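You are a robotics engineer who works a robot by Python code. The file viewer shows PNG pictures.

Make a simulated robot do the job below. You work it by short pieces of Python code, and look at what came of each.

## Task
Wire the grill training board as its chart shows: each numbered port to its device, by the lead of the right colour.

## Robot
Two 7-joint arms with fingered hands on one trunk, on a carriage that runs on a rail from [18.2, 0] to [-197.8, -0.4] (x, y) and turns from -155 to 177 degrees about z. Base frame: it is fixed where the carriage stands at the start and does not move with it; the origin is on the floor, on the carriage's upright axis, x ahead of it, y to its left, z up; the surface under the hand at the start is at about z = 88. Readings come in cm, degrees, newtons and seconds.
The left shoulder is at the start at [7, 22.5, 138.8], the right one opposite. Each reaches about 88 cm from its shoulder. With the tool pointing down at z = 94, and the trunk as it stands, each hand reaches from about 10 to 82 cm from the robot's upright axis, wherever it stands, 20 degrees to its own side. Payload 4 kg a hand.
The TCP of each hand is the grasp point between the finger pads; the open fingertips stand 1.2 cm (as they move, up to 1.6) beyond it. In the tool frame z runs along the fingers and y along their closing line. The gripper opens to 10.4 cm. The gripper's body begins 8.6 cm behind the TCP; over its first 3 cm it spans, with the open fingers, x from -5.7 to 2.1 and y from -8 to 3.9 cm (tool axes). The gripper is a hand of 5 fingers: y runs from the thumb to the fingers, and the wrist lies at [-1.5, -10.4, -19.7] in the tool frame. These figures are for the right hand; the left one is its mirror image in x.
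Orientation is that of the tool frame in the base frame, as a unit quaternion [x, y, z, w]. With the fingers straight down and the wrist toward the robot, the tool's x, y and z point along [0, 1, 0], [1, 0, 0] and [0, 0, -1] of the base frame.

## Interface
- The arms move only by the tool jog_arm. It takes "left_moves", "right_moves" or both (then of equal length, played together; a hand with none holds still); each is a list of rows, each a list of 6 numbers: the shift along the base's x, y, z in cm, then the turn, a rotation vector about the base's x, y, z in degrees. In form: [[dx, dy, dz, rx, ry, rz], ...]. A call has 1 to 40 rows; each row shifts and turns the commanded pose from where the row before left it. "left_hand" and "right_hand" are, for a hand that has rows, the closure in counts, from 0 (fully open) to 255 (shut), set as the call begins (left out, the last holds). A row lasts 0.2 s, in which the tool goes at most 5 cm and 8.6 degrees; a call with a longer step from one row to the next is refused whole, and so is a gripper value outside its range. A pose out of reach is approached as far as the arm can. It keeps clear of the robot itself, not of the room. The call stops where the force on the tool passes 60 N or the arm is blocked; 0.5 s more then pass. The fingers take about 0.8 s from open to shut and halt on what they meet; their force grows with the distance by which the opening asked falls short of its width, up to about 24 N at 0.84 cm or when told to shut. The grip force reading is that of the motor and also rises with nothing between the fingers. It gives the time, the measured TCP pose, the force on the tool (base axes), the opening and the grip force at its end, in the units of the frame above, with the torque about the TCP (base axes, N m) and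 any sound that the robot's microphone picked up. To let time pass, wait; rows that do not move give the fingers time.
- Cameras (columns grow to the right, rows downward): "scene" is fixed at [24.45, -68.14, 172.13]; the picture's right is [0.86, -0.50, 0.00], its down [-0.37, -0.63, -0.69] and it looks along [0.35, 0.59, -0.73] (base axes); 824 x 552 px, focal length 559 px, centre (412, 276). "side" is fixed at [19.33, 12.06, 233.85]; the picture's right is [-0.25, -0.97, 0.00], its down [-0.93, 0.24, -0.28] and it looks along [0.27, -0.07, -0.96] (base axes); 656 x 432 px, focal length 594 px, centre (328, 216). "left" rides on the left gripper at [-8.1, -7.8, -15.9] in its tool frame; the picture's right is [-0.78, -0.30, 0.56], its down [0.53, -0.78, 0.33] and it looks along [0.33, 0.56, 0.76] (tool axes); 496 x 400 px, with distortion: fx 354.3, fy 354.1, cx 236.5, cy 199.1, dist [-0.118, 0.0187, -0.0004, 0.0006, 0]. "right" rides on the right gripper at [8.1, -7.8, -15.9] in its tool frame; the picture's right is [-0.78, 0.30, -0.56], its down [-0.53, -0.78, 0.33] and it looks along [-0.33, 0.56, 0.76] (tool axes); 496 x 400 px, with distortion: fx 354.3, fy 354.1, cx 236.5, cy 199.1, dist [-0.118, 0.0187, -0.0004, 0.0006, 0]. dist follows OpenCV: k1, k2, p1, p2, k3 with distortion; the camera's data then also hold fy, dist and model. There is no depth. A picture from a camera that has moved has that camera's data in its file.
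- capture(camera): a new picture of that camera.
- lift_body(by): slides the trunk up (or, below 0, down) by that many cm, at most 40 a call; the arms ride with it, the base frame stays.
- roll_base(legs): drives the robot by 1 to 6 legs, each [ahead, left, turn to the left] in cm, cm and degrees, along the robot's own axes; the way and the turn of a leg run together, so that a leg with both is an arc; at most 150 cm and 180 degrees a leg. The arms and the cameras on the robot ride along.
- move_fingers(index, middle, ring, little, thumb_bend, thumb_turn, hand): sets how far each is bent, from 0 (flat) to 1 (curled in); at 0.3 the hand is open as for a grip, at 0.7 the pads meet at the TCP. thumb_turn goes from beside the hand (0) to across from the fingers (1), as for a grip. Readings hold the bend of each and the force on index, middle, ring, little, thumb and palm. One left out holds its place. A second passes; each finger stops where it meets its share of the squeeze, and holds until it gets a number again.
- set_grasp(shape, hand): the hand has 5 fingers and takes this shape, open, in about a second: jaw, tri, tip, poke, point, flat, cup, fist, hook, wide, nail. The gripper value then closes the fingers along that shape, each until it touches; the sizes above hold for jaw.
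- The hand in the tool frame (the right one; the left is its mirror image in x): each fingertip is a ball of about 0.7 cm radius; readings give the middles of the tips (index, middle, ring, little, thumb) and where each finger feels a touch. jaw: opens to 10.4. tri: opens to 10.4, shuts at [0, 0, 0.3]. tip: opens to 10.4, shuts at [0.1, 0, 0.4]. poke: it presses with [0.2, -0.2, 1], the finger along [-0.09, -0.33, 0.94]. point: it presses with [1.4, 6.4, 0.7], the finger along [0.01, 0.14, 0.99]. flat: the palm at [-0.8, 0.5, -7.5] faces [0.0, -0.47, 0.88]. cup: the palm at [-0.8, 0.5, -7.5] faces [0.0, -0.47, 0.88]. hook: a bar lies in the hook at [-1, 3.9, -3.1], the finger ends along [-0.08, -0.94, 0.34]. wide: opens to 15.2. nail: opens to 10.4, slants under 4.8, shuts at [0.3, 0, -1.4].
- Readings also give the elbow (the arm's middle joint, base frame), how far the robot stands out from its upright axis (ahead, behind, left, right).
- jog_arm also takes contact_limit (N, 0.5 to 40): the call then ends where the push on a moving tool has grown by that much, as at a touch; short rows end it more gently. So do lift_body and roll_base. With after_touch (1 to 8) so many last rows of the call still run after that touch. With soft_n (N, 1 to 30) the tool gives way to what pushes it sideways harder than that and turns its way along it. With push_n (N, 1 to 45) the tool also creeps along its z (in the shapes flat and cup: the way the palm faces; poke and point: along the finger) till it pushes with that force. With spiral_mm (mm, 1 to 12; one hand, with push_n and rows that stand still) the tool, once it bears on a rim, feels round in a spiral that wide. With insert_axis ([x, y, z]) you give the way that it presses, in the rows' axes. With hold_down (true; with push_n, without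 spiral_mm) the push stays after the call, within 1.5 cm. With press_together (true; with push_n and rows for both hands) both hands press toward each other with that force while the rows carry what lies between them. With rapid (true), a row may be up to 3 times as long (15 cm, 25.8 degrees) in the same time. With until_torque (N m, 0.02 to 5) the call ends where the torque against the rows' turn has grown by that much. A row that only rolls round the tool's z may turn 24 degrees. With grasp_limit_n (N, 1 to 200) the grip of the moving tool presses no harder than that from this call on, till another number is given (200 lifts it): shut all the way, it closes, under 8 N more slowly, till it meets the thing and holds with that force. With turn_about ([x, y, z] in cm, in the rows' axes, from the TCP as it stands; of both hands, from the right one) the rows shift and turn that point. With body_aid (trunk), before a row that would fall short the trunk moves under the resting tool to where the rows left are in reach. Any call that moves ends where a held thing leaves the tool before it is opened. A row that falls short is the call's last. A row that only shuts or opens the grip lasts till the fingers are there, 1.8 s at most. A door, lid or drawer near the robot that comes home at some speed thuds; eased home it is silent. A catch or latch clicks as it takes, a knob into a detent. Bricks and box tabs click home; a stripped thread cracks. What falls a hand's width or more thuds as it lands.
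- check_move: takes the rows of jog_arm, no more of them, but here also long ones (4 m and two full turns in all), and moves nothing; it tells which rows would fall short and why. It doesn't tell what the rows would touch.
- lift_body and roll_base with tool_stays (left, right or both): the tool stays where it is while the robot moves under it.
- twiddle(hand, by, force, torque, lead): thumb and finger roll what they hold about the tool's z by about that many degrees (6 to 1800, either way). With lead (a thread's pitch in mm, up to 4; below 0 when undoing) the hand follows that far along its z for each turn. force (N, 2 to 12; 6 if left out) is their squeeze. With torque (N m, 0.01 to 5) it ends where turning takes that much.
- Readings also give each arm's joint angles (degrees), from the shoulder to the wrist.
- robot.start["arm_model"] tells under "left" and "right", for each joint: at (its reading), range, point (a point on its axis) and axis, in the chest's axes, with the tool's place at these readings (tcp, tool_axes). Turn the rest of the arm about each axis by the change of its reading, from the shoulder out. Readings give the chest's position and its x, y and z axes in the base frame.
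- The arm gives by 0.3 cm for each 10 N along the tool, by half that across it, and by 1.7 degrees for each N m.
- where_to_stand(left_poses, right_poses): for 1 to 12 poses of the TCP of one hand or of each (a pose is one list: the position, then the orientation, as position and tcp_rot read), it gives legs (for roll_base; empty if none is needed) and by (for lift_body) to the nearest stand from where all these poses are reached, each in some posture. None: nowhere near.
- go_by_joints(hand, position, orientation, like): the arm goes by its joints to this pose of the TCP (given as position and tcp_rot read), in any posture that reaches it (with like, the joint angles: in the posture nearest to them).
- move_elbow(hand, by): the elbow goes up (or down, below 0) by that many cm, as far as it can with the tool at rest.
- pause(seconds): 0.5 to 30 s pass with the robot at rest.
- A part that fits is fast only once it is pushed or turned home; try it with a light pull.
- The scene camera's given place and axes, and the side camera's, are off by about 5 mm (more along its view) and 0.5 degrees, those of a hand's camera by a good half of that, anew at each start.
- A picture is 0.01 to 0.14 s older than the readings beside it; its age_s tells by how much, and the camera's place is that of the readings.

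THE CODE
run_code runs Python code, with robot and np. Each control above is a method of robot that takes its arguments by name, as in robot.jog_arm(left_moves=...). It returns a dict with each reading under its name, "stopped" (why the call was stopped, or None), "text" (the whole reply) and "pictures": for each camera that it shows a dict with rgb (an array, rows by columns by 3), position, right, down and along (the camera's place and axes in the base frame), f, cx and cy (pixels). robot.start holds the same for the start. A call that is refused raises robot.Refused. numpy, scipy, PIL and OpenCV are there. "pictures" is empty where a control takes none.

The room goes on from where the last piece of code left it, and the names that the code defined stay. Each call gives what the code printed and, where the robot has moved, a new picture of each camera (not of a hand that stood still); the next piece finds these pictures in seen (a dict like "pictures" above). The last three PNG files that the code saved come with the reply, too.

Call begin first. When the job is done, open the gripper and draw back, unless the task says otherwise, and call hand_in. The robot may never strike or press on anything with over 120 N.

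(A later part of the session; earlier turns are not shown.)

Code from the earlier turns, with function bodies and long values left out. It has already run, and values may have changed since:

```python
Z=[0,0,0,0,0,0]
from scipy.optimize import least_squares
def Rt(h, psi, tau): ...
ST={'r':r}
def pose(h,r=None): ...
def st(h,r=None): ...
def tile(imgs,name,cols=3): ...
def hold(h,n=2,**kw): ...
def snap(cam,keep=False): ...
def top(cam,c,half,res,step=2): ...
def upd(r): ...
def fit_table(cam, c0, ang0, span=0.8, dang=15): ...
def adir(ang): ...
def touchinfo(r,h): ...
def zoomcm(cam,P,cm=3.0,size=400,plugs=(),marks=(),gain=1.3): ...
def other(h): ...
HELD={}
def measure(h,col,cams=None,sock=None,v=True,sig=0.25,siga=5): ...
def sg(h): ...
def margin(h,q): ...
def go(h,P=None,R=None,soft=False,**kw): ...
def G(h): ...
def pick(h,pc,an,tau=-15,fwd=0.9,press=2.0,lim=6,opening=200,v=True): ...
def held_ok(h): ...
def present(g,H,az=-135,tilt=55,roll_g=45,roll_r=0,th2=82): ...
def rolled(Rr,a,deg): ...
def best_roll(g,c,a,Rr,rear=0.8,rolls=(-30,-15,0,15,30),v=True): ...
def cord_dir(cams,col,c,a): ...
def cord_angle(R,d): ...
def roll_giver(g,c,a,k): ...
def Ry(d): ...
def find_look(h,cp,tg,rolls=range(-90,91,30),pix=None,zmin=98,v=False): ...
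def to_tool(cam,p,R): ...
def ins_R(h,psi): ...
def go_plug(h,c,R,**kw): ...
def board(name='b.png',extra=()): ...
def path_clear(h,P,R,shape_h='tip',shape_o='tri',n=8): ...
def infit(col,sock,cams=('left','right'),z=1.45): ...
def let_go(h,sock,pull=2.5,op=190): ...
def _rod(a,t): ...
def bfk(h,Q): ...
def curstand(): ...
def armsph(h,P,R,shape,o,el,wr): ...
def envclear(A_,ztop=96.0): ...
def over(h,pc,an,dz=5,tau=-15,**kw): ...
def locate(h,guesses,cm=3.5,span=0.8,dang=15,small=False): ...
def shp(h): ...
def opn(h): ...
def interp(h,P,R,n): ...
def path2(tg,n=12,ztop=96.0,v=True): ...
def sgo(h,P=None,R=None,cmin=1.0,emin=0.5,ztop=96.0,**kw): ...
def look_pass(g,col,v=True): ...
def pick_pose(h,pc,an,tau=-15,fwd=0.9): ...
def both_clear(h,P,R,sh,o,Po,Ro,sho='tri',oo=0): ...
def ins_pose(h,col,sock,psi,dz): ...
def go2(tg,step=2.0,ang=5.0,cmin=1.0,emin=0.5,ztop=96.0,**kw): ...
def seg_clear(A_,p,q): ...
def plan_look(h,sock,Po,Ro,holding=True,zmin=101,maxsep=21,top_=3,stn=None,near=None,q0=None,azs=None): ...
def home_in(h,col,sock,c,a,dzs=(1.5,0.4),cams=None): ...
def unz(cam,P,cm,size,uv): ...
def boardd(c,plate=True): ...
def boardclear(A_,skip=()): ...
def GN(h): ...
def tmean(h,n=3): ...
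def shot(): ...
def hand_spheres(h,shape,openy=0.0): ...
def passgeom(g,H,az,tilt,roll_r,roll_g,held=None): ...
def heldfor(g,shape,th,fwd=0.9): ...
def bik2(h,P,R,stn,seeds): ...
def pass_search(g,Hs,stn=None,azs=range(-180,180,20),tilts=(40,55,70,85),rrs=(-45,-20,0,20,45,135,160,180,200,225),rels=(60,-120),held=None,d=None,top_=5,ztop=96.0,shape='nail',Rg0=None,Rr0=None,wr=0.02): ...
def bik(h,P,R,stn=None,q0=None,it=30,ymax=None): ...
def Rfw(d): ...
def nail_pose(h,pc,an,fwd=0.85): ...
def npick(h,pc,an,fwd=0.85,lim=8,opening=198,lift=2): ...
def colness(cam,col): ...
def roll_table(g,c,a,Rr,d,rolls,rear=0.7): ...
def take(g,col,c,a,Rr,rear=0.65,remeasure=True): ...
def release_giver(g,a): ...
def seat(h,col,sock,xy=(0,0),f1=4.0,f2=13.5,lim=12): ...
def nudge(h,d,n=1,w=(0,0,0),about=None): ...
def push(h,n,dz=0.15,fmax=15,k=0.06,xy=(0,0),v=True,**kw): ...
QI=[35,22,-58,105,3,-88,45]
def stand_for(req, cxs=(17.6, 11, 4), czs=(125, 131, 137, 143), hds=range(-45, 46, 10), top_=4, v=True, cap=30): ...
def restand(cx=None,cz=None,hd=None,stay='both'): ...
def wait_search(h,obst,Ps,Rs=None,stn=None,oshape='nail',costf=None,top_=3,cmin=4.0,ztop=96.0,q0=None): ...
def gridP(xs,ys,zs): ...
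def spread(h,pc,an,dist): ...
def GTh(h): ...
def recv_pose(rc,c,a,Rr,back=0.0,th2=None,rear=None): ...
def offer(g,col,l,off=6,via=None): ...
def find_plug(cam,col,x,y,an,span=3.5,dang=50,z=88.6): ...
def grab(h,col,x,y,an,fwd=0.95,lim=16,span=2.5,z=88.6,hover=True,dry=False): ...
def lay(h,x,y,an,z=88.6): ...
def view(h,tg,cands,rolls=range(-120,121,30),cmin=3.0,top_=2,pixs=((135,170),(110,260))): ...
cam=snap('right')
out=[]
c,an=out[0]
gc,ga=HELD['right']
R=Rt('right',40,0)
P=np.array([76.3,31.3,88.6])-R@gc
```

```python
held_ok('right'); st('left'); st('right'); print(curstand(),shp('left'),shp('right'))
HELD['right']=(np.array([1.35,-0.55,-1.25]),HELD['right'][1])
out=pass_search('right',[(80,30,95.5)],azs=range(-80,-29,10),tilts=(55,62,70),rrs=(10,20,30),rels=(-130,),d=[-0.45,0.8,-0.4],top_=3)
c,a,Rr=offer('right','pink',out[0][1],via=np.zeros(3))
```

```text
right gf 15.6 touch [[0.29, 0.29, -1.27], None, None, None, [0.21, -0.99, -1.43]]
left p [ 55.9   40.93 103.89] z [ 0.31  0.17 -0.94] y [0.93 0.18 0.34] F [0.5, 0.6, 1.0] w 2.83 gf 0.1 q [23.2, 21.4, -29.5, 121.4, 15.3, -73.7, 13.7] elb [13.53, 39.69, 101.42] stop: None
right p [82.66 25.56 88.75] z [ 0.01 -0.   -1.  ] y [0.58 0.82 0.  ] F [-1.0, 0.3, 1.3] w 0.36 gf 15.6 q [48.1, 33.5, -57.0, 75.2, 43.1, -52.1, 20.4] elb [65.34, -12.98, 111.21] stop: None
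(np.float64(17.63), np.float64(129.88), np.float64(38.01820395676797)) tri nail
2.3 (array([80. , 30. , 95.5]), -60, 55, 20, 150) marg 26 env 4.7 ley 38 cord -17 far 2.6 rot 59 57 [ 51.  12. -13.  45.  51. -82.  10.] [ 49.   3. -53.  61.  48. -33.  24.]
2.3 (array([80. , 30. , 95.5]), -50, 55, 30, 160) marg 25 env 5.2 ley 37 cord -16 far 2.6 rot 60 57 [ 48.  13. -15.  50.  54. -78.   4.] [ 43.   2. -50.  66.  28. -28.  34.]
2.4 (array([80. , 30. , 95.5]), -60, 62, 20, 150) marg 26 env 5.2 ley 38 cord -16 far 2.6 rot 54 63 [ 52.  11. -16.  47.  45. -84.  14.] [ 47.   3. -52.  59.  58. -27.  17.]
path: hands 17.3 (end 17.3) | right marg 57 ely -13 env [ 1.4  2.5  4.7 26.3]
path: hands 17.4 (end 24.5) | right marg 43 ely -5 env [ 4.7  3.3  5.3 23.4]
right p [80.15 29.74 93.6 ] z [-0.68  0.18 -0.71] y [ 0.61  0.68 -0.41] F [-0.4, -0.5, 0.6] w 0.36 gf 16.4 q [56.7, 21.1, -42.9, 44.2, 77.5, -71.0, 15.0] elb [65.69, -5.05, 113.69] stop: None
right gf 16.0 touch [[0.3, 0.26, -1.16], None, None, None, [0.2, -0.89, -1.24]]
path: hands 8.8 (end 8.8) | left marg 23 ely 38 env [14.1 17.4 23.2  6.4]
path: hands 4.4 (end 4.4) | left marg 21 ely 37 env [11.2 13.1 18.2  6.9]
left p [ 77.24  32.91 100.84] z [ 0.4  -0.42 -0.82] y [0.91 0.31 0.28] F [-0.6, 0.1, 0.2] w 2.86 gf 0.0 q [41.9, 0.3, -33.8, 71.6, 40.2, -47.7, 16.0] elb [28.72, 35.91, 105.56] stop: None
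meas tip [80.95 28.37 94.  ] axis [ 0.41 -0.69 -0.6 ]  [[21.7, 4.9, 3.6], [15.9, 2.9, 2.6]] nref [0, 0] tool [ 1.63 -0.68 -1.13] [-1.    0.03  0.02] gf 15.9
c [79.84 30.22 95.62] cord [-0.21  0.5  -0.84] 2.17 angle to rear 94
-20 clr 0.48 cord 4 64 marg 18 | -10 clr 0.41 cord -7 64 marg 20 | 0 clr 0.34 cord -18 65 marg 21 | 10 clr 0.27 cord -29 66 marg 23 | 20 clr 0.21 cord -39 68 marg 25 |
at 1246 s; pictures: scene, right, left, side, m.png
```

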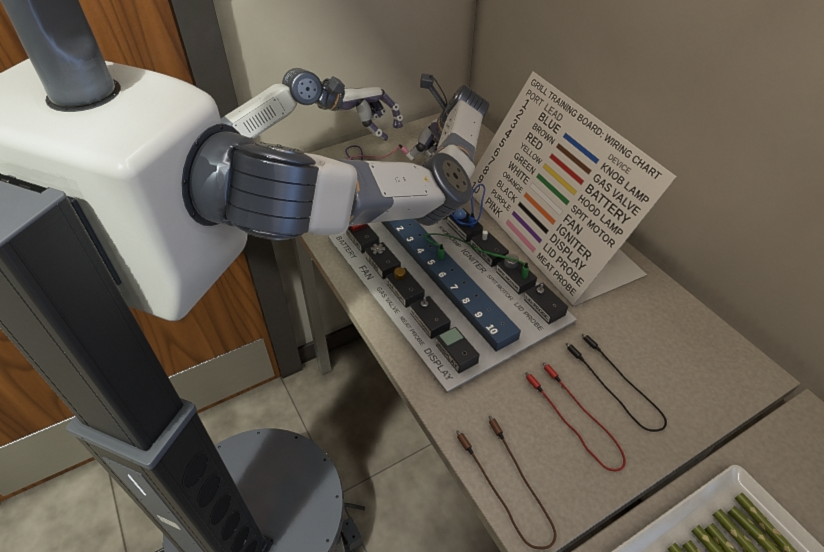

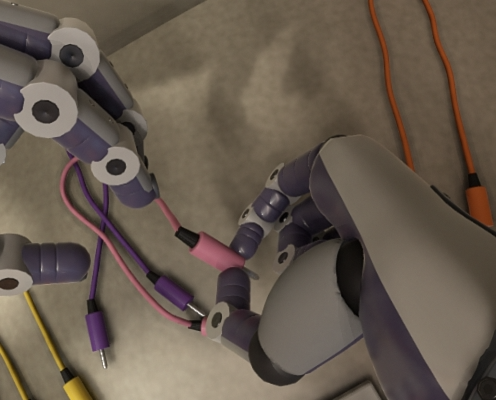

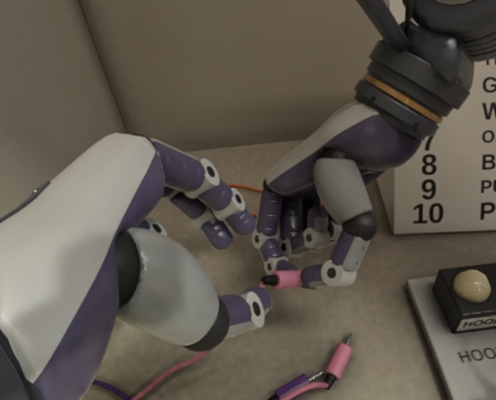

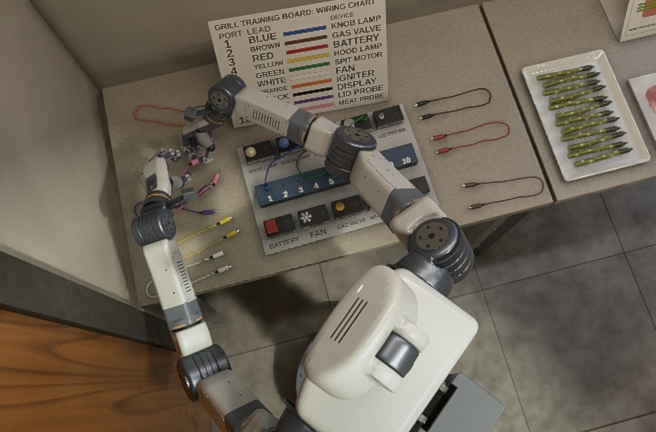

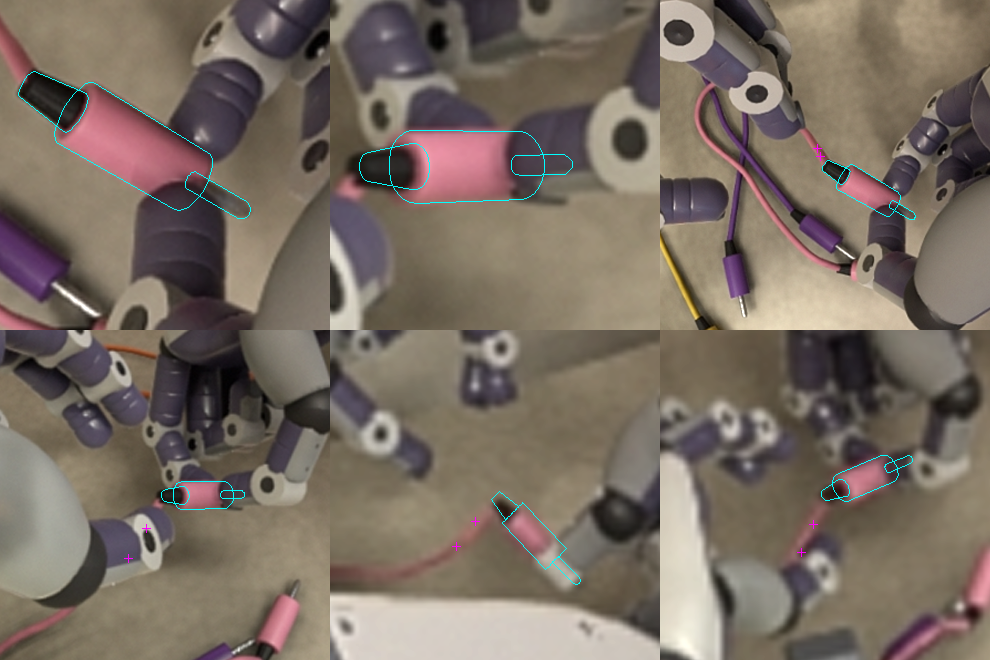

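```python
ok,c,a,ims=take('right','pink',c,a,rolled(Rr,a,-5),0.42);print(ok)
if ok:
    release_giver('right',a);c,a,tip,im2=measure('left','pink',['left','right']);ims=ims[2:]+im2+[top(snap('left'),(77,28,88.5),(8,8),0.05,2)]
tile(ims,'m.png')
```

```text
meas tip [80.97 28.41 93.82] axis [ 0.42 -0.65 -0.64]  [[22.5, 5.4, 3.4], [16.5, 0.6, 2.5]] nref [0, 0] tool [ 1.54 -0.69 -1.08] [-1.    0.08  0.05] gf 15.8
moved [ 0.   -0.06 -0.09]
clr 0.13
closed [3.1, 3.4, 0.0, 0.0, 3.8, 0.0] [[-0.49, 0.33, 0.71], [0.61, 0.76, 0.23], None, None, [0.23, -0.34, 0.26]] giver [15.6, 0.0, 0.0, 0.0, 14.9, 0.1] [[0.41, 0.3, -1.08], None, None, None, [0.24, -0.86, -1.27]]
False
at 1255 s; pictures: scene, left, side, m.png
```

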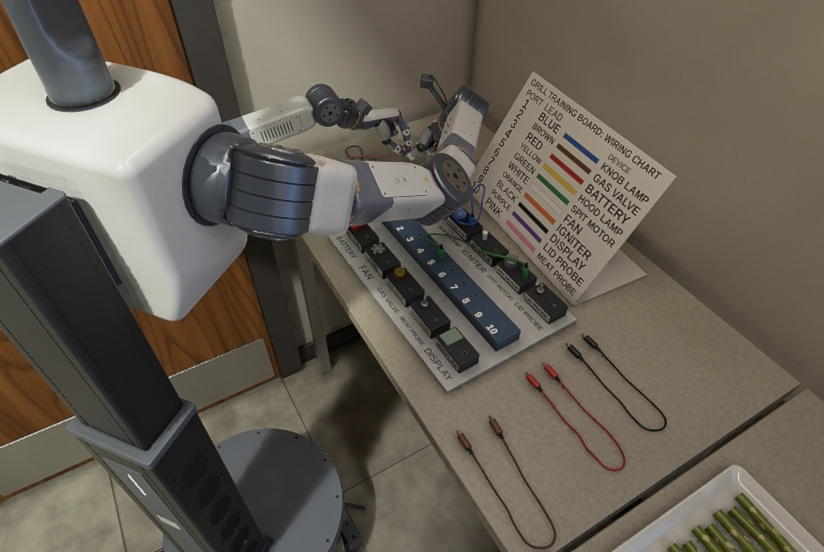

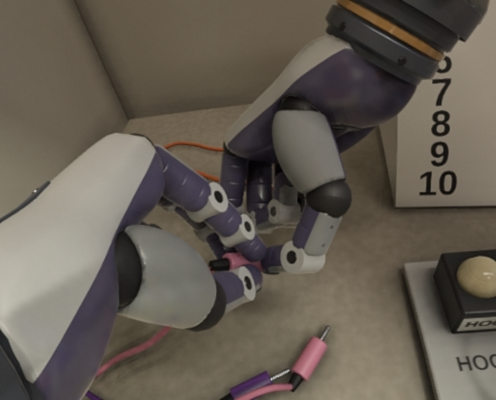

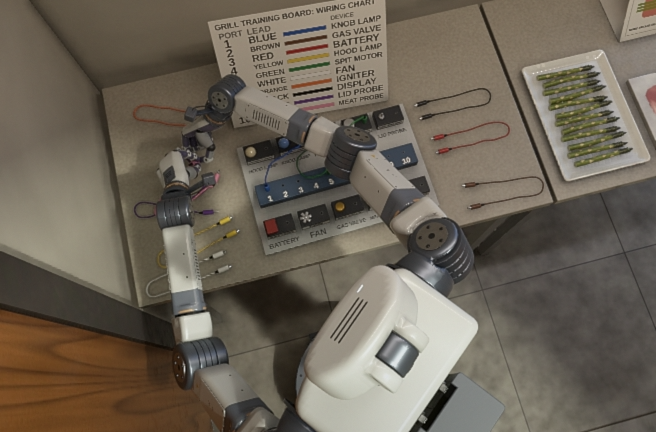

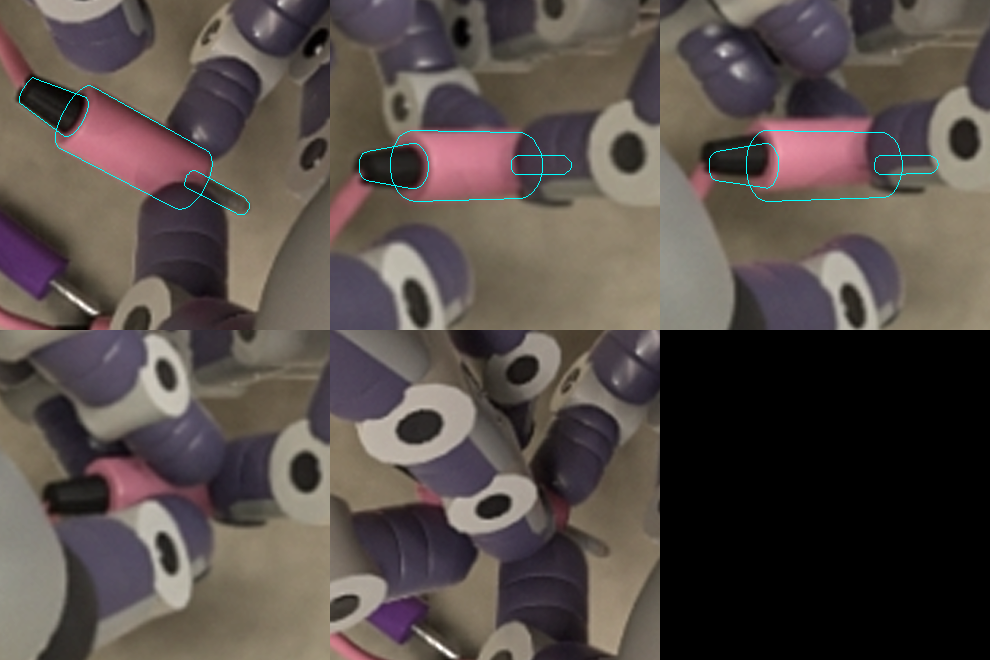

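```python
def touch3(h,n=3):
    T=[]
    for k in range(n):
        t=hold(h,1).get(h+'_touch')
        if t and all(t[i] is not None for i in(0,1,4)): T.append([t[0],t[1],t[4]])
    return np.mean(T,0) if T else None
def grip_off(h,T):
    ga=HELD[h][1];l=np.cross([0,1.,0],ga);l/=np.linalg.norm(l);U=np.c_[T@l,T[:,1]]
    s_=least_squares(lambda x:np.linalg.norm(U-x,axis=1)-0.58,[U[:,0].mean(),0.0]).x
    return (s_[0]-(U[0,0]+U[1,0])/2),s_,l
def regrip(g,tries=2):
    rc=other(g)
    for k in range(tries+1):
        T=touch3(rc)
        if T is None: print('not three touches');return False
        e,s_,l=grip_off(rc,T);dy=(T[1,1]-T[0,1]);print('touch',T.round(2).tolist(),'centre',s_.round(2),'mid-index %.2f'%dy)
        if -0.25<dy<0.2: return True
        if k==tries: return False
        R=pose(rc)[1];du=(dy+0.05)*0.5*(-sg(rc));d=R@(l*du+np.array([0,np.clip(s_[1]-0.03,-0.2,0.2),0]))
        hold(rc,4,**{rc+'_hand':195});upd(robot.jog_arm(**{rc+'_moves':[[*map(float,d),0,0,0],Z,Z]}));hold(rc,7,**{rc+'_hand':255},grasp_limit_n=6)
        gc,ga=HELD[rc];HELD[rc]=(gc-R.T@d,ga)
ok=regrip('right');print(ok)
if ok:
    release_giver('right',a);c,a,tip,im2=measure('left','pink',['left','right']);tile(im2+[top(snap('left'),(77,28,88.5),(8,8),0.05,2)],'m.png')
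```

```text
touch [[-0.5, 0.26, 0.65], [0.58, 0.84, 0.29], [0.23, -0.31, 0.3]] centre [0.37 0.29] mid-index 0.58
touch [[-0.62, 0.51, 0.59], [0.49, 0.63, 0.2], [0.11, -0.48, 0.31]] centre [0.14 0.15] mid-index 0.12
True
released 6.5 [2.8, 2.9, 0.1, 0.1, 5.2, 0.0] [[-0.43, 0.51, 0.58], [0.46, 0.63, 0.22], None, None, [0.13, -0.59, 0.33]]
held 6.0 [2.8, 2.8, 0.1, 0.1, 5.1, 0.0] [[-0.46, 0.44, 0.61], [0.54, 0.59, 0.14], None, None, [0.15, -0.56, 0.21]]
meas tip [81.   28.49 93.69] axis [ 0.45 -0.63 -0.63]  [[11.2, 5.4, 2.7], [15.2, 4.2, 0.4]] nref [0, 0] tool [-0.24 -0.14  0.82] [-0.37  0.03  0.93] gf 6.2
at 1267 s; pictures: scene, right, side, m.png
```

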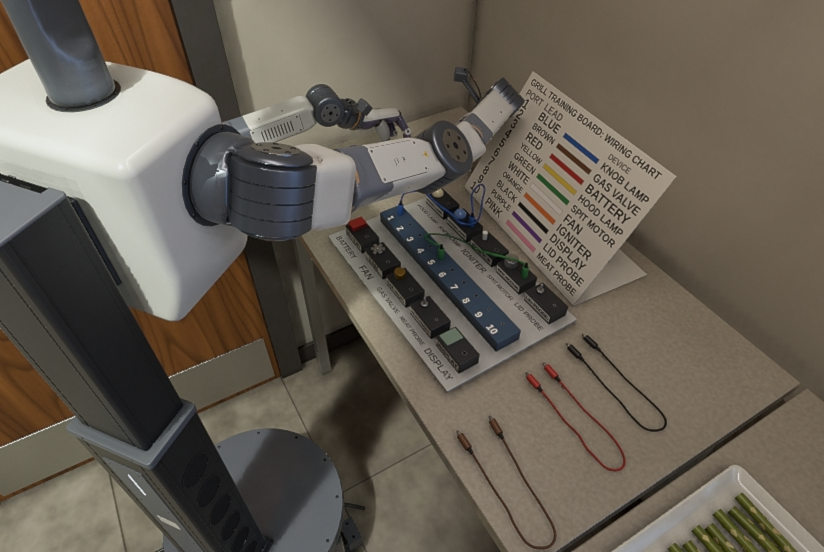

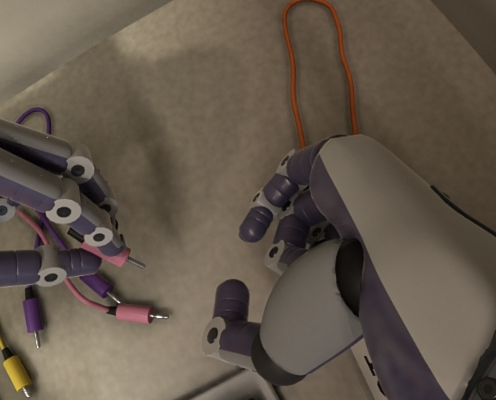

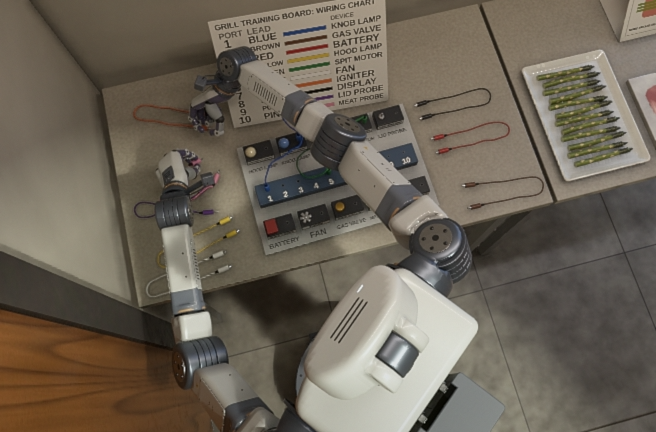

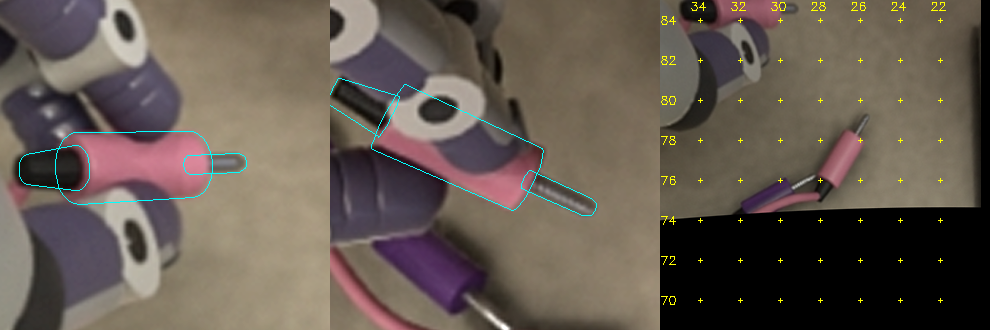

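```python
cB,anB,sc=find_plug(snap('right'),'pink',77,27,-30,1.5);print(cB,anB,sc)
Pn,Rn_=nail_pose('right',cB,anB,0.9);pl=pose('left')[0]
w=wait_search('left',[(Pn+[0,0,dz],Rn_) for dz in(0,3,7.5)],gridP((74,77,80,83),(31,34,37,40),(93,95,98)),costf=lambda P,R:0.4*np.linalg.norm(P-pl),cmin=3.3,top_=3)
sgo('left',w[0][1],w[0][2],step=1)
grab('right','pink',*cB[:2],anB,fwd=0.85)
```

```text
[76.86 26.97 88.6 ] -31.787386883559087 217.19247436523438
2.9 [77. 37. 95.] z [ 0.36 -0.35 -0.87] marg 27 env 5.6 clr 4.5 [ 45.   4. -41.  63.  40. -42.  21.] [ 28.  38. 107.]
3.1 [74. 34. 98.] z [ 0.36 -0.35 -0.87] marg 29 env 7.3 clr 3.1 [ 40.   6. -41.  79.  33. -50.  29.] [ 26.  38. 105.]
3.1 [77. 37. 98.] z [ 0.36 -0.35 -0.87] marg 27 env 6.3 clr 4.8 [ 45.   4. -39.  67.  39. -47.  22.] [ 29.  38. 107.]
path: hands 6.1 (end 12.0) | left marg 22 ely 39 env [ 5.7 10.4 13.7  6.2]
left p [77.12 37.14 94.82] z [ 0.36 -0.35 -0.87] y [0.9  0.37 0.22] F [0.6, 0.2, -0.2] w 0.53 gf 6.0 q [46.6, 5.7, -45.9, 62.7, 42.6, -39.7, 23.4] elb [28.25, 39.36, 107.52] stop: None
path: hands 5.2 (end 5.2) | right marg 22 ely -3 env [ 6.4  3.6 -0.4 25.3]
plug [76.95 26.97 88.6 ] -30.9 235 [('plate', 1.43), ('hood_f', 4.04)]
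low [-0.04  0.17  0.38] {'right_mean force': [0.12, 0.2, -0.33], 'right_finger forces': [0.1, 0.0, 0.1, 0.0, 0.0, 0.1]}
down [ 0.05  0.02 -0.09] {'right_mean force': [-0.01, -0.27, 1.48], 'right_finger forces': [2.8, 0.1, 0.0, 0.0, 0.7, 0.0], 'right_touch': [[0.67, 1.4, -0.71], None, None, None, [0.17, -1.9, -0.65]]}
shut [ 0.04  0.01 -0.11] 0.91 5.0 {'right_mean force': [0.71, 0.55, 3.44], 'right_finger forces': [7.6, 0.0, 0.0, 0.0, 5.2, 0.0], 'right_touch': [[0.63, 0.58, -1.22], None, None, None, [0.18, -0.9, -1.43]]}
lifted 0.35 15.9 {'right_mean force': [-0.34, 0.23, -0.18], 'right_finger forces': [16.6, 0.0, 0.0, 0.0, 15.9, 0.1], 'right_touch': [[0.37, 0.28, -1.28], None, None, None, [0.3, -0.84, -1.28]]} (array([ 1.16, -0.18, -1.33]), array([-1.,  0.,  0.]))
at 1281 s; pictures: scene, right, left, side, m.png
```

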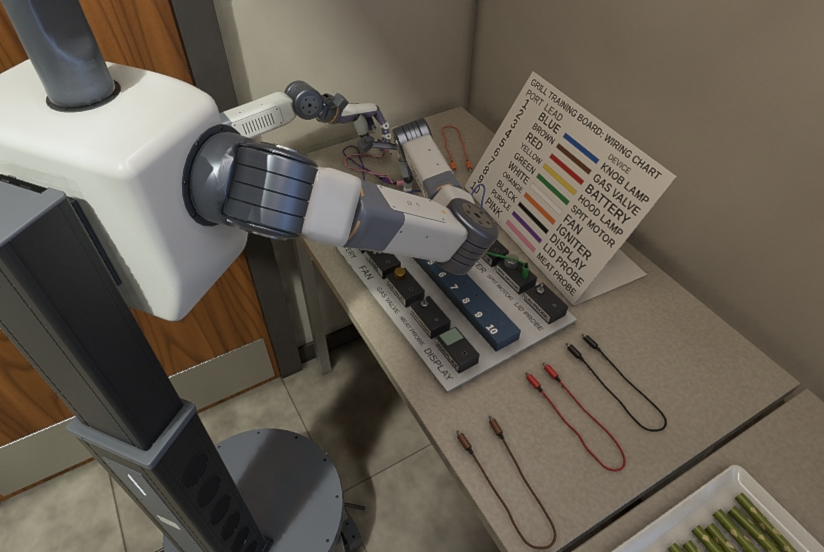

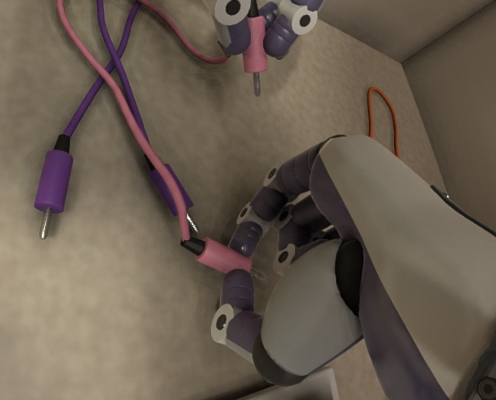

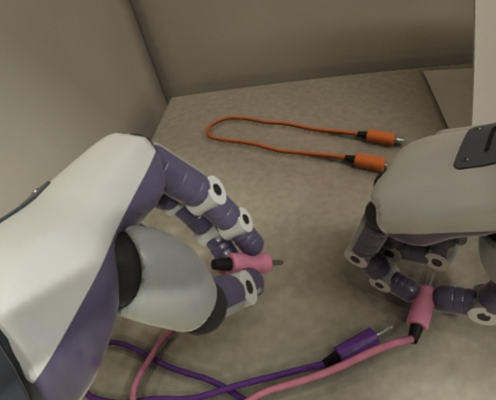

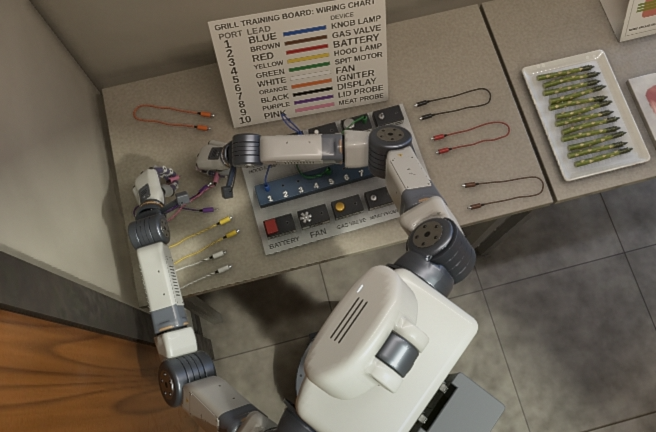

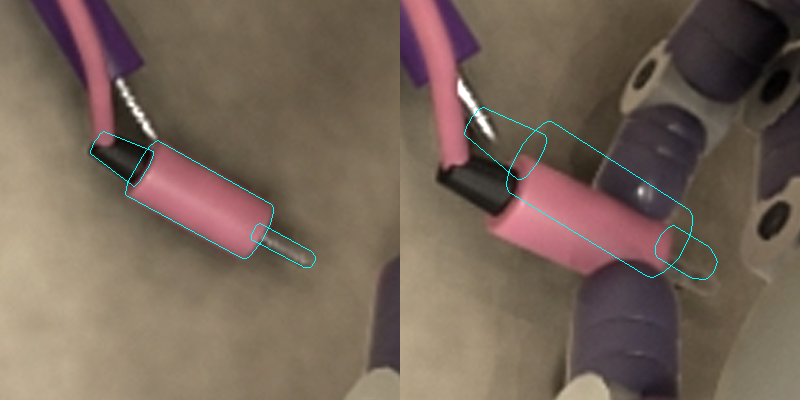

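```python
HELD['right']=(np.array([1.2,-0.6,-1.2]),HELD['right'][1])
go2({'left':([76,35,106],None),'right':([77,24,102],None)},step=1.2,ztop=93)
held_ok('left');held_ok('right')
tile([zoomcm(snap('scene'),np.array([73,35,95]),18,500,gain=1.2),zoomcm(snap('side'),np.array([73,35,92]),18,500,gain=1.2)],'m.png')
```

```text
path: hands 5.3 (end 5.6) | left marg 26 ely 39 env [ 5.6 16.7 19.6  6.1] | right marg 45 ely -14 env [ 1.5  3.   8.5 25.3]
left p [ 76.07  34.88 106.1 ] z [ 0.35 -0.35 -0.87] y [0.9  0.37 0.22] F [0.0, 0.4, 0.2] w 0.53 gf 6.1 q [47.9, 3.3, -36.6, 78.1, 34.5, -59.0, 29.4] elb [29.47, 38.86, 108.36] stop: None
right p [ 76.89  23.85 101.87] z [ 0.  0. -1.] y [0.52 0.86 0.  ] F [0.3, 0.2, -0.2] w 0.35 gf 16.4 q [53.0, 41.4, -52.5, 98.7, 49.2, -69.9, 25.2] elb [67.53, -16.76, 114.73] stop: None
left gf 5.8 touch [[-0.5, 0.44, 0.54], [0.53, 0.68, 0.24], None, None, [0.04, -0.51, 0.33]]
right gf 15.7 touch [[0.32, 0.29, -1.24], None, None, None, [0.23, -0.96, -1.33]]
at 1290 s; pictures: scene, right, left, side, m.png
```

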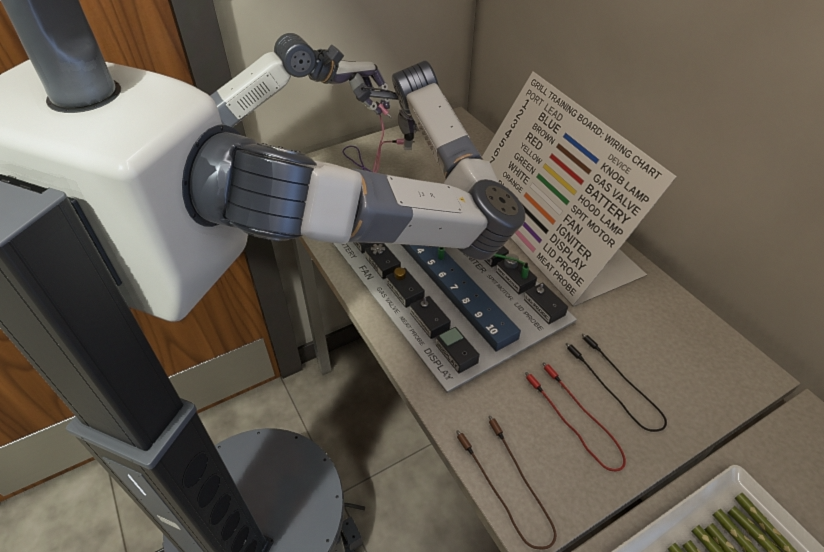

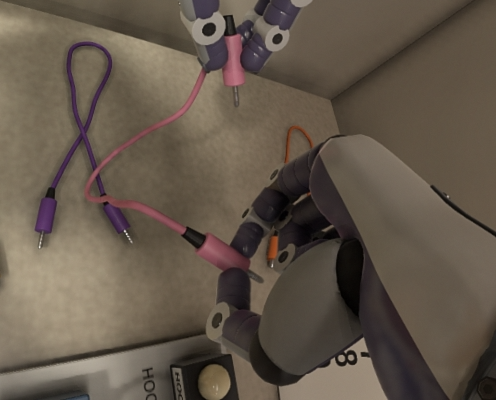

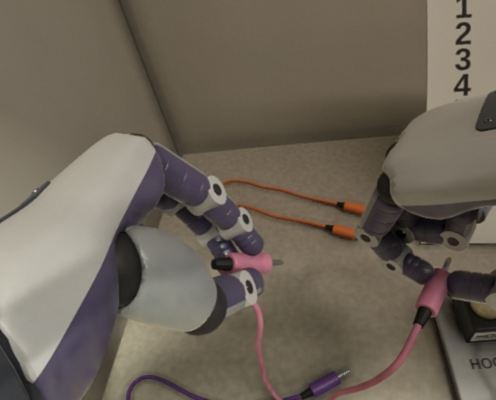

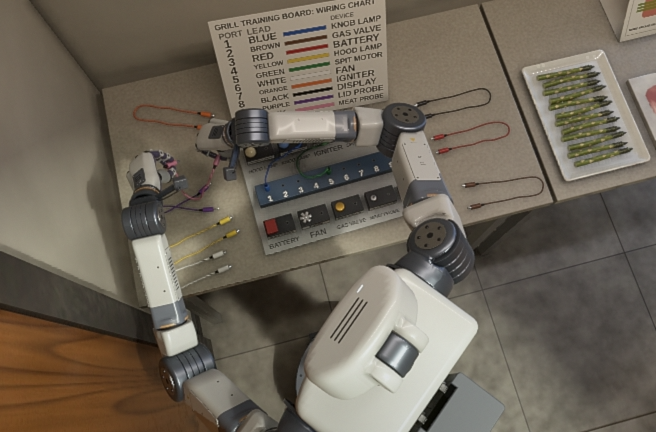

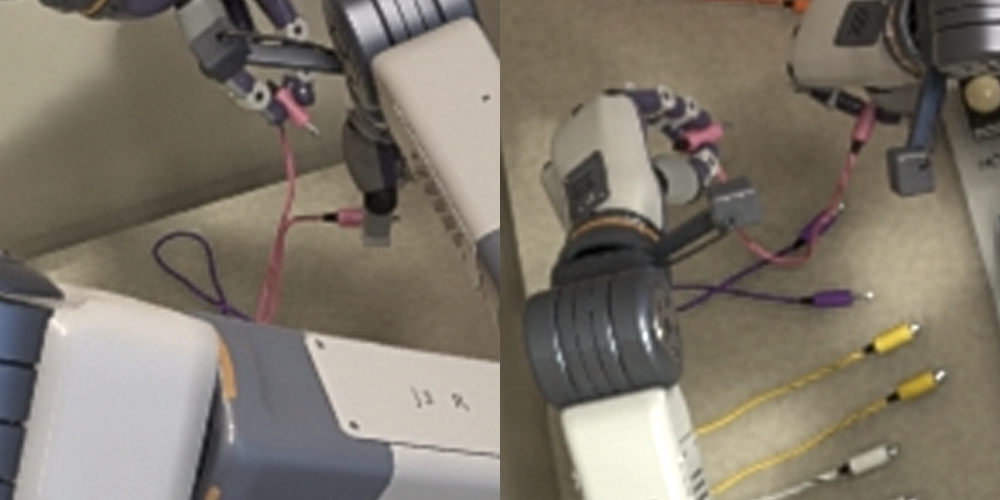

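```python
r=upd(robot.lift_body(by=13));r=upd(robot.roll_base(legs=[[0,0,-45]]));st('left');st('right');print(curstand());held_ok('left');held_ok('right')
for psi in(0,15,30):
    PL,RL=ins_pose('left','pink','meat',psi,0.5);o=bik('left',[PL,PL+[0,0,8]],RL,None,QI,it=50);print(psi,o['q'].round(),o['marg'].round(),o['el'].round())
PL,RL=ins_pose('left','pink','meat',15,0.5)
lk=plan_look('right','meat',PL,RL,zmin=100,top_=5,azs=(-125,-115,-105,-95,-85),q0=None)
```

```text
left p [ 83.68 -16.94 118.92] z [ 0.   -0.5  -0.87] y [ 0.9  -0.38  0.22] F [-0.2, 0.4, -1.0] w 0.51 gf 5.7 q [47.9, 3.2, -36.5, 78.0, 34.6, -59.1, 29.2] elb [53.43, 18.98, 121.33] stop: None
right p [ 76.38 -25.1  114.68] z [-0.  0. -1.] y [ 0.97  0.24 -0.  ] F [-0.3, -0.1, 0.2] w 0.35 gf 15.4 q [53.6, 41.6, -53.3, 98.8, 49.5, -69.6, 25.6] elb [40.93, -47.07, 128.14] stop: None
(np.float64(17.68), np.float64(142.75), np.float64(-7.186847069732179))
left gf 6.2 touch [[-0.55, 0.53, 0.54], [0.47, 0.59, 0.24], None, None, [0.04, -0.56, 0.29]]
right gf 16.2 touch [[0.46, 0.26, -1.23], None, None, None, [0.28, -0.98, -1.36]]
0 [[  30.  -12.  -70.   73.  -16. -103.   64.]
 [  30.  -14.  -63.   83.  -21. -112.   53.]] [11.  3.] [[ 43.  11. 115.]
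 [ 43.   9. 115.]]
15 [[  30.   -6.  -73.   81.  -14.  -96.   54.]
 [  33.   -8.  -69.   91.  -12. -107.   48.]] [17.  8.] [[ 44.  14. 114.]
 [ 45.  13. 115.]]
30 [[  31.   -1.  -76.   87.   -9.  -88.   45.]
 [  37.   -1.  -74.   97.   -4. -100.   42.]] [22. 15.] [[ 45.  17. 114.]
 [ 48.  16. 116.]]
5.9 [ 63.4 -26.9 102.2] (32, -85, 12, -120) sin 0.79 occ 2.0 env 5.2 clr 4.7 [  62.   47. -105.   60.  -14.   83.  -37.]
6.0 [ 68.1 -21.3 100.2] (28, -85, 36, -30) sin 0.61 occ 1.3 env 2.3 clr 3.2 [ 44.  23. -42.  37. 119. -94. -97.]
6.3 [ 60.4 -27.1 102.4] (32, -95, 12, -120) sin 0.72 occ 2.2 env 5.1 clr 3.0 [  59.   58. -105.   76.  -10.   67.  -45.]
6.4 [ 66.  -27.6 100.1] (32, -95, 20, -60) sin 0.64 occ 2.0 env 3.5 clr 5.3 [  32.   35.  -35.   55.  119.  -91. -137.]
6.4 [ 63.8 -30.8 103.1] (36, -85, 12, -120) sin 0.79 occ 2.0 env 7.3 clr 8.5 [  62.   48. -104.   54.  -15.   89.  -37.]
at 1295 s; pictures: scene, right, left, side
```

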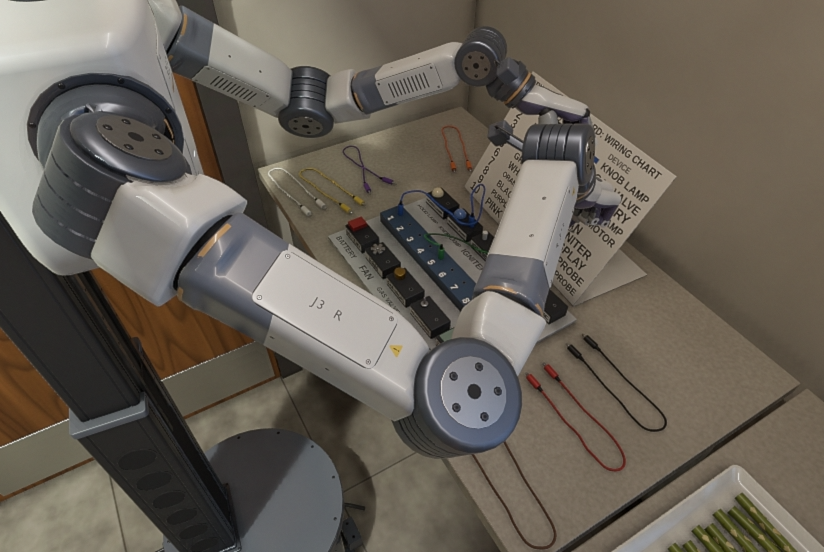

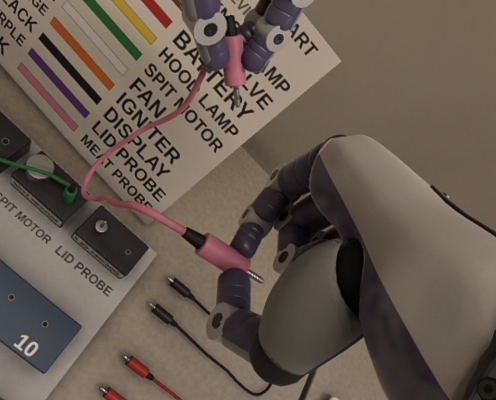

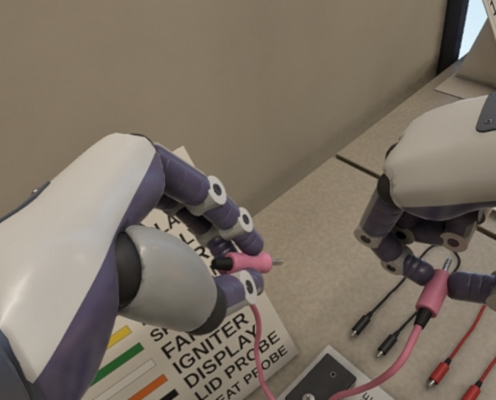

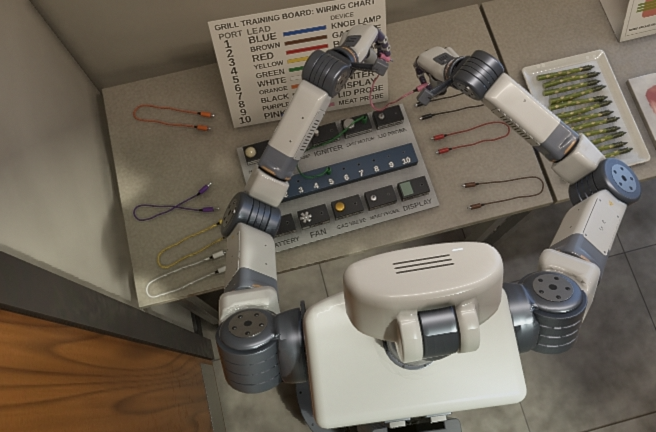

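```python
PL,RL=ins_pose('left','pink','meat',20,0.5);P2,R2=ins_pose('left','pink','p10',20,0.5)
s_=stand_for([('left',PL,RL,QI),('left',PL+[0,0,8],RL,QI),('left',P2,R2,QI),('left',P2+[0,0,8],R2,QI)],hds=range(-35,6,10),cap=27)
for stn in[tuple(s_),(11,140,-20)]:
    print(stn);lk=plan_look('right','meat',PL,RL,zmin=100,top_=5,azs=(-125,-115,-105,-95),stn=stn,q0=[35,35,-50,85,70,-70,40])
```

```text
[  4. 143. -25.] [29. 18. 21. 26.]
[  4. 143. -35.] [25. 15. 36. 29.]
[ 11. 143. -15.] [25. 14. 11. 15.]
[  4. 137. -25.] [21. 11. 25. 27.]
(np.float64(4.0), np.float64(143.0), np.float64(-25.0))
7.7 [ 53.  -30.  101.7] (36, -95, 36, 120) sin 0.55 occ 1.4 env 6.3 clr 4.1 [ 46.  18. -44.  44.  94. -80.  47.]
7.8 [ 60.8 -27.8 101.5] (32, -115, 20, -60) sin 0.52 occ 2.3 env 4.9 clr 3.4 [  52.    6.  -36.   25.  105.  -83. -151.]
8.3 [ 59.2 -31.2 102.8] (36, -115, 20, -60) sin 0.52 occ 2.3 env 7.5 clr 4.9 [  50.   11.  -35.   31.  106.  -85. -149.]
8.8 [ 61.4 -26.7 102.9] (32, -115, 28, -60) sin 0.42 occ 2.1 env 6.0 clr 3.4 [  51.    9.  -42.   38.  102.  -77. -138.]
8.9 [ 56.8 -32.  100.5] (36, -125, 20, -30) sin 0.45 occ 2.4 env 6.4 clr 4.8 [  40.   16.  -31.   45.  108.  -74. -121.]
(11, 140, -20)
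6.5 [ 63.4 -27.9 100.8] (32, -105, 20, -60) sin 0.60 occ 2.1 env 4.4 clr 5.1 [  45.   18.  -36.   45.  109.  -89. -138.]
7.0 [ 58.6 -32.3 100.7] (36, -115, 12, -60) sin 0.62 occ 2.4 env 6.6 clr 6.0 [  29.   26.  -23.   61.  113.  -86. -144.]
7.3 [ 60.4 -27.4 102.2] (32, -115, 20, -30) sin 0.52 occ 2.3 env 4.7 clr 5.0 [  36.   18.  -25.   46.  118.  -91. -115.]
7.3 [ 59.8 -28.4 100.5] (32, -115, 12, -30) sin 0.62 occ 2.4 env 3.9 clr 6.2 [  40.   14.  -22.   29.  119. -101. -128.]
7.4 [ 60.8 -27.8 101.5] (32, -115, 20, -60) sin 0.52 occ 2.3 env 4.9 clr 3.4 [  32.   27.  -32.   69.  109.  -76. -133.]
at 1295 s; pictures: none, as the robot has not moved
```

```python
import inspect
print(HELD, curstand(), pose('left'), pose('right'))
```

```text
{'right': (array([ 1.2, -0.6, -1.2]), array([-1.,  0.,  0.])), 'left': (array([-0.24, -0.14,  0.82]), array([-0.37,  0.03,  0.93]))} (np.float64(17.56), np.float64(142.64), np.float64(-7.209585179269125)) (array([ 83.77, -16.82, 118.91]), array([[ 0.44,  0.9 , -0.  ],
       [ 0.78, -0.38, -0.5 ],
       [-0.45,  0.22, -0.87]])) (array([ 76.44, -25.21, 114.72]), array([[-0.24,  0.97, -0.  ],
       [ 0.97,  0.24,  0.  ],
       [ 0.  , -0.  , -1.  ]]))
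at 1295 s; pictures: none, as the robot has not moved
```

```python
from PIL import Image
for n in ['scene','side']:
    Image.fromarray(snap(n)['rgb']).save(n+'_n.png')
```

```text
at 1295 s; pictures: scene_n.png, side_n.png
```

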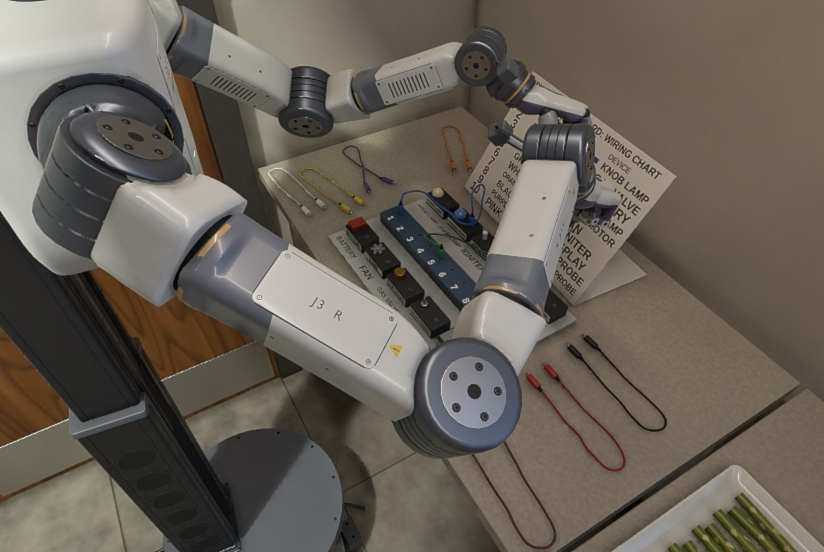

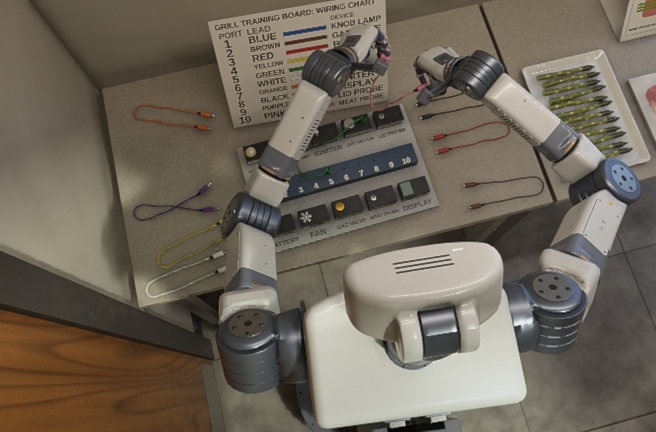

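```python
x,y,h0=ST['r']['robot x, y, heading']
r=upd(robot.roll_base(legs=[[-6.6*np.cos(np.radians(h0)),6.6*np.sin(np.radians(h0)),0]]))
r=upd(robot.roll_base(legs=[[0,0,-13]]))
print(curstand(),pose('left')[0],pose('right')[0],r['stopped'],touchinfo(r,'left'),touchinfo(r,'right'))
Pi,Ri=ins_pose('left','pink','meat',20,2.0)
print(Pi,bik('left',Pi,Ri))
lk=plan_look('right','meat',Pi,Ri,azs=range(-140,-79,15),top_=6)
```

```text
(np.float64(10.94), np.float64(142.71), np.float64(-20.16911682291345)) [ 71.62 -31.12 119.  ] [ 62.61 -37.71 114.81] None {'left_finger forces': [2.7, 2.9, 0.0, 0.1, 4.8, 0.0], 'left_touch': [[-0.52, 0.47, 0.61], [0.43, 0.55, 0.1], None, None, [0.11, -0.49, 0.27]]} {'right_finger forces': [16.7, 0.0, 0.1, 0.0, 16.3, 0.0], 'right_touch': [[0.27, 0.33, -1.29], None, None, None, [0.26, -0.91, -1.32]]}
[ 60.93 -14.81  97.55] {'q': array([[ 31.68,   6.91, -61.21,  87.73,  -9.57, -94.16,  49.03]]), 'err': array([0.]), 'marg': array([20.84]), 'el': array([[ 43.59,  14.47, 114.31]]), 'wr': array([[ 49.67, -16.91, 116.76]]), 'sh': array([[ 25.27,  18.71, 142.71]])}
6.1 [ 60.4 -27.1 102.4] (32, -95, 12, -120) sin 0.77 occ 3.4 env 5.1 clr 4.7 [  64.   27. -107.   44.  -10.   82.  -39.]
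6.4 [ 59.3 -27.5 101.8] (32, -110, 12, -90) sin 0.67 occ 3.6 env 4.9 clr 3.2 [  63.   37. -105.   62.   -4.   63.  -19.]
6.4 [ 56.8 -30.7 102.9] (36, -80, 36, 120) sin 0.69 occ 1.9 env 6.7 clr 7.1 [ 46.  27. -49.  50.  98. -89.  53.]
6.5 [ 56.9 -27.5 101.2] (32, -125, 12, -30) sin 0.60 occ 3.7 env 3.9 clr 3.1 [  24.   17.  -15.   53.  118.  -89. -130.]
6.6 [ 60.1 -31.  103.2] (36, -95, 12, -120) sin 0.77 occ 3.4 env 7.4 clr 6.6 [  64.   28. -103.   38.  -14.   88.  -39.]
6.8 [ 62.1 -27.9 101.1] (32, -110, 20, -60) sin 0.58 occ 3.3 env 4.7 clr 5.1 [  40.   23.  -40.   52.  114.  -81. -141.]
at 1299 s; pictures: scene, right, left, side
```

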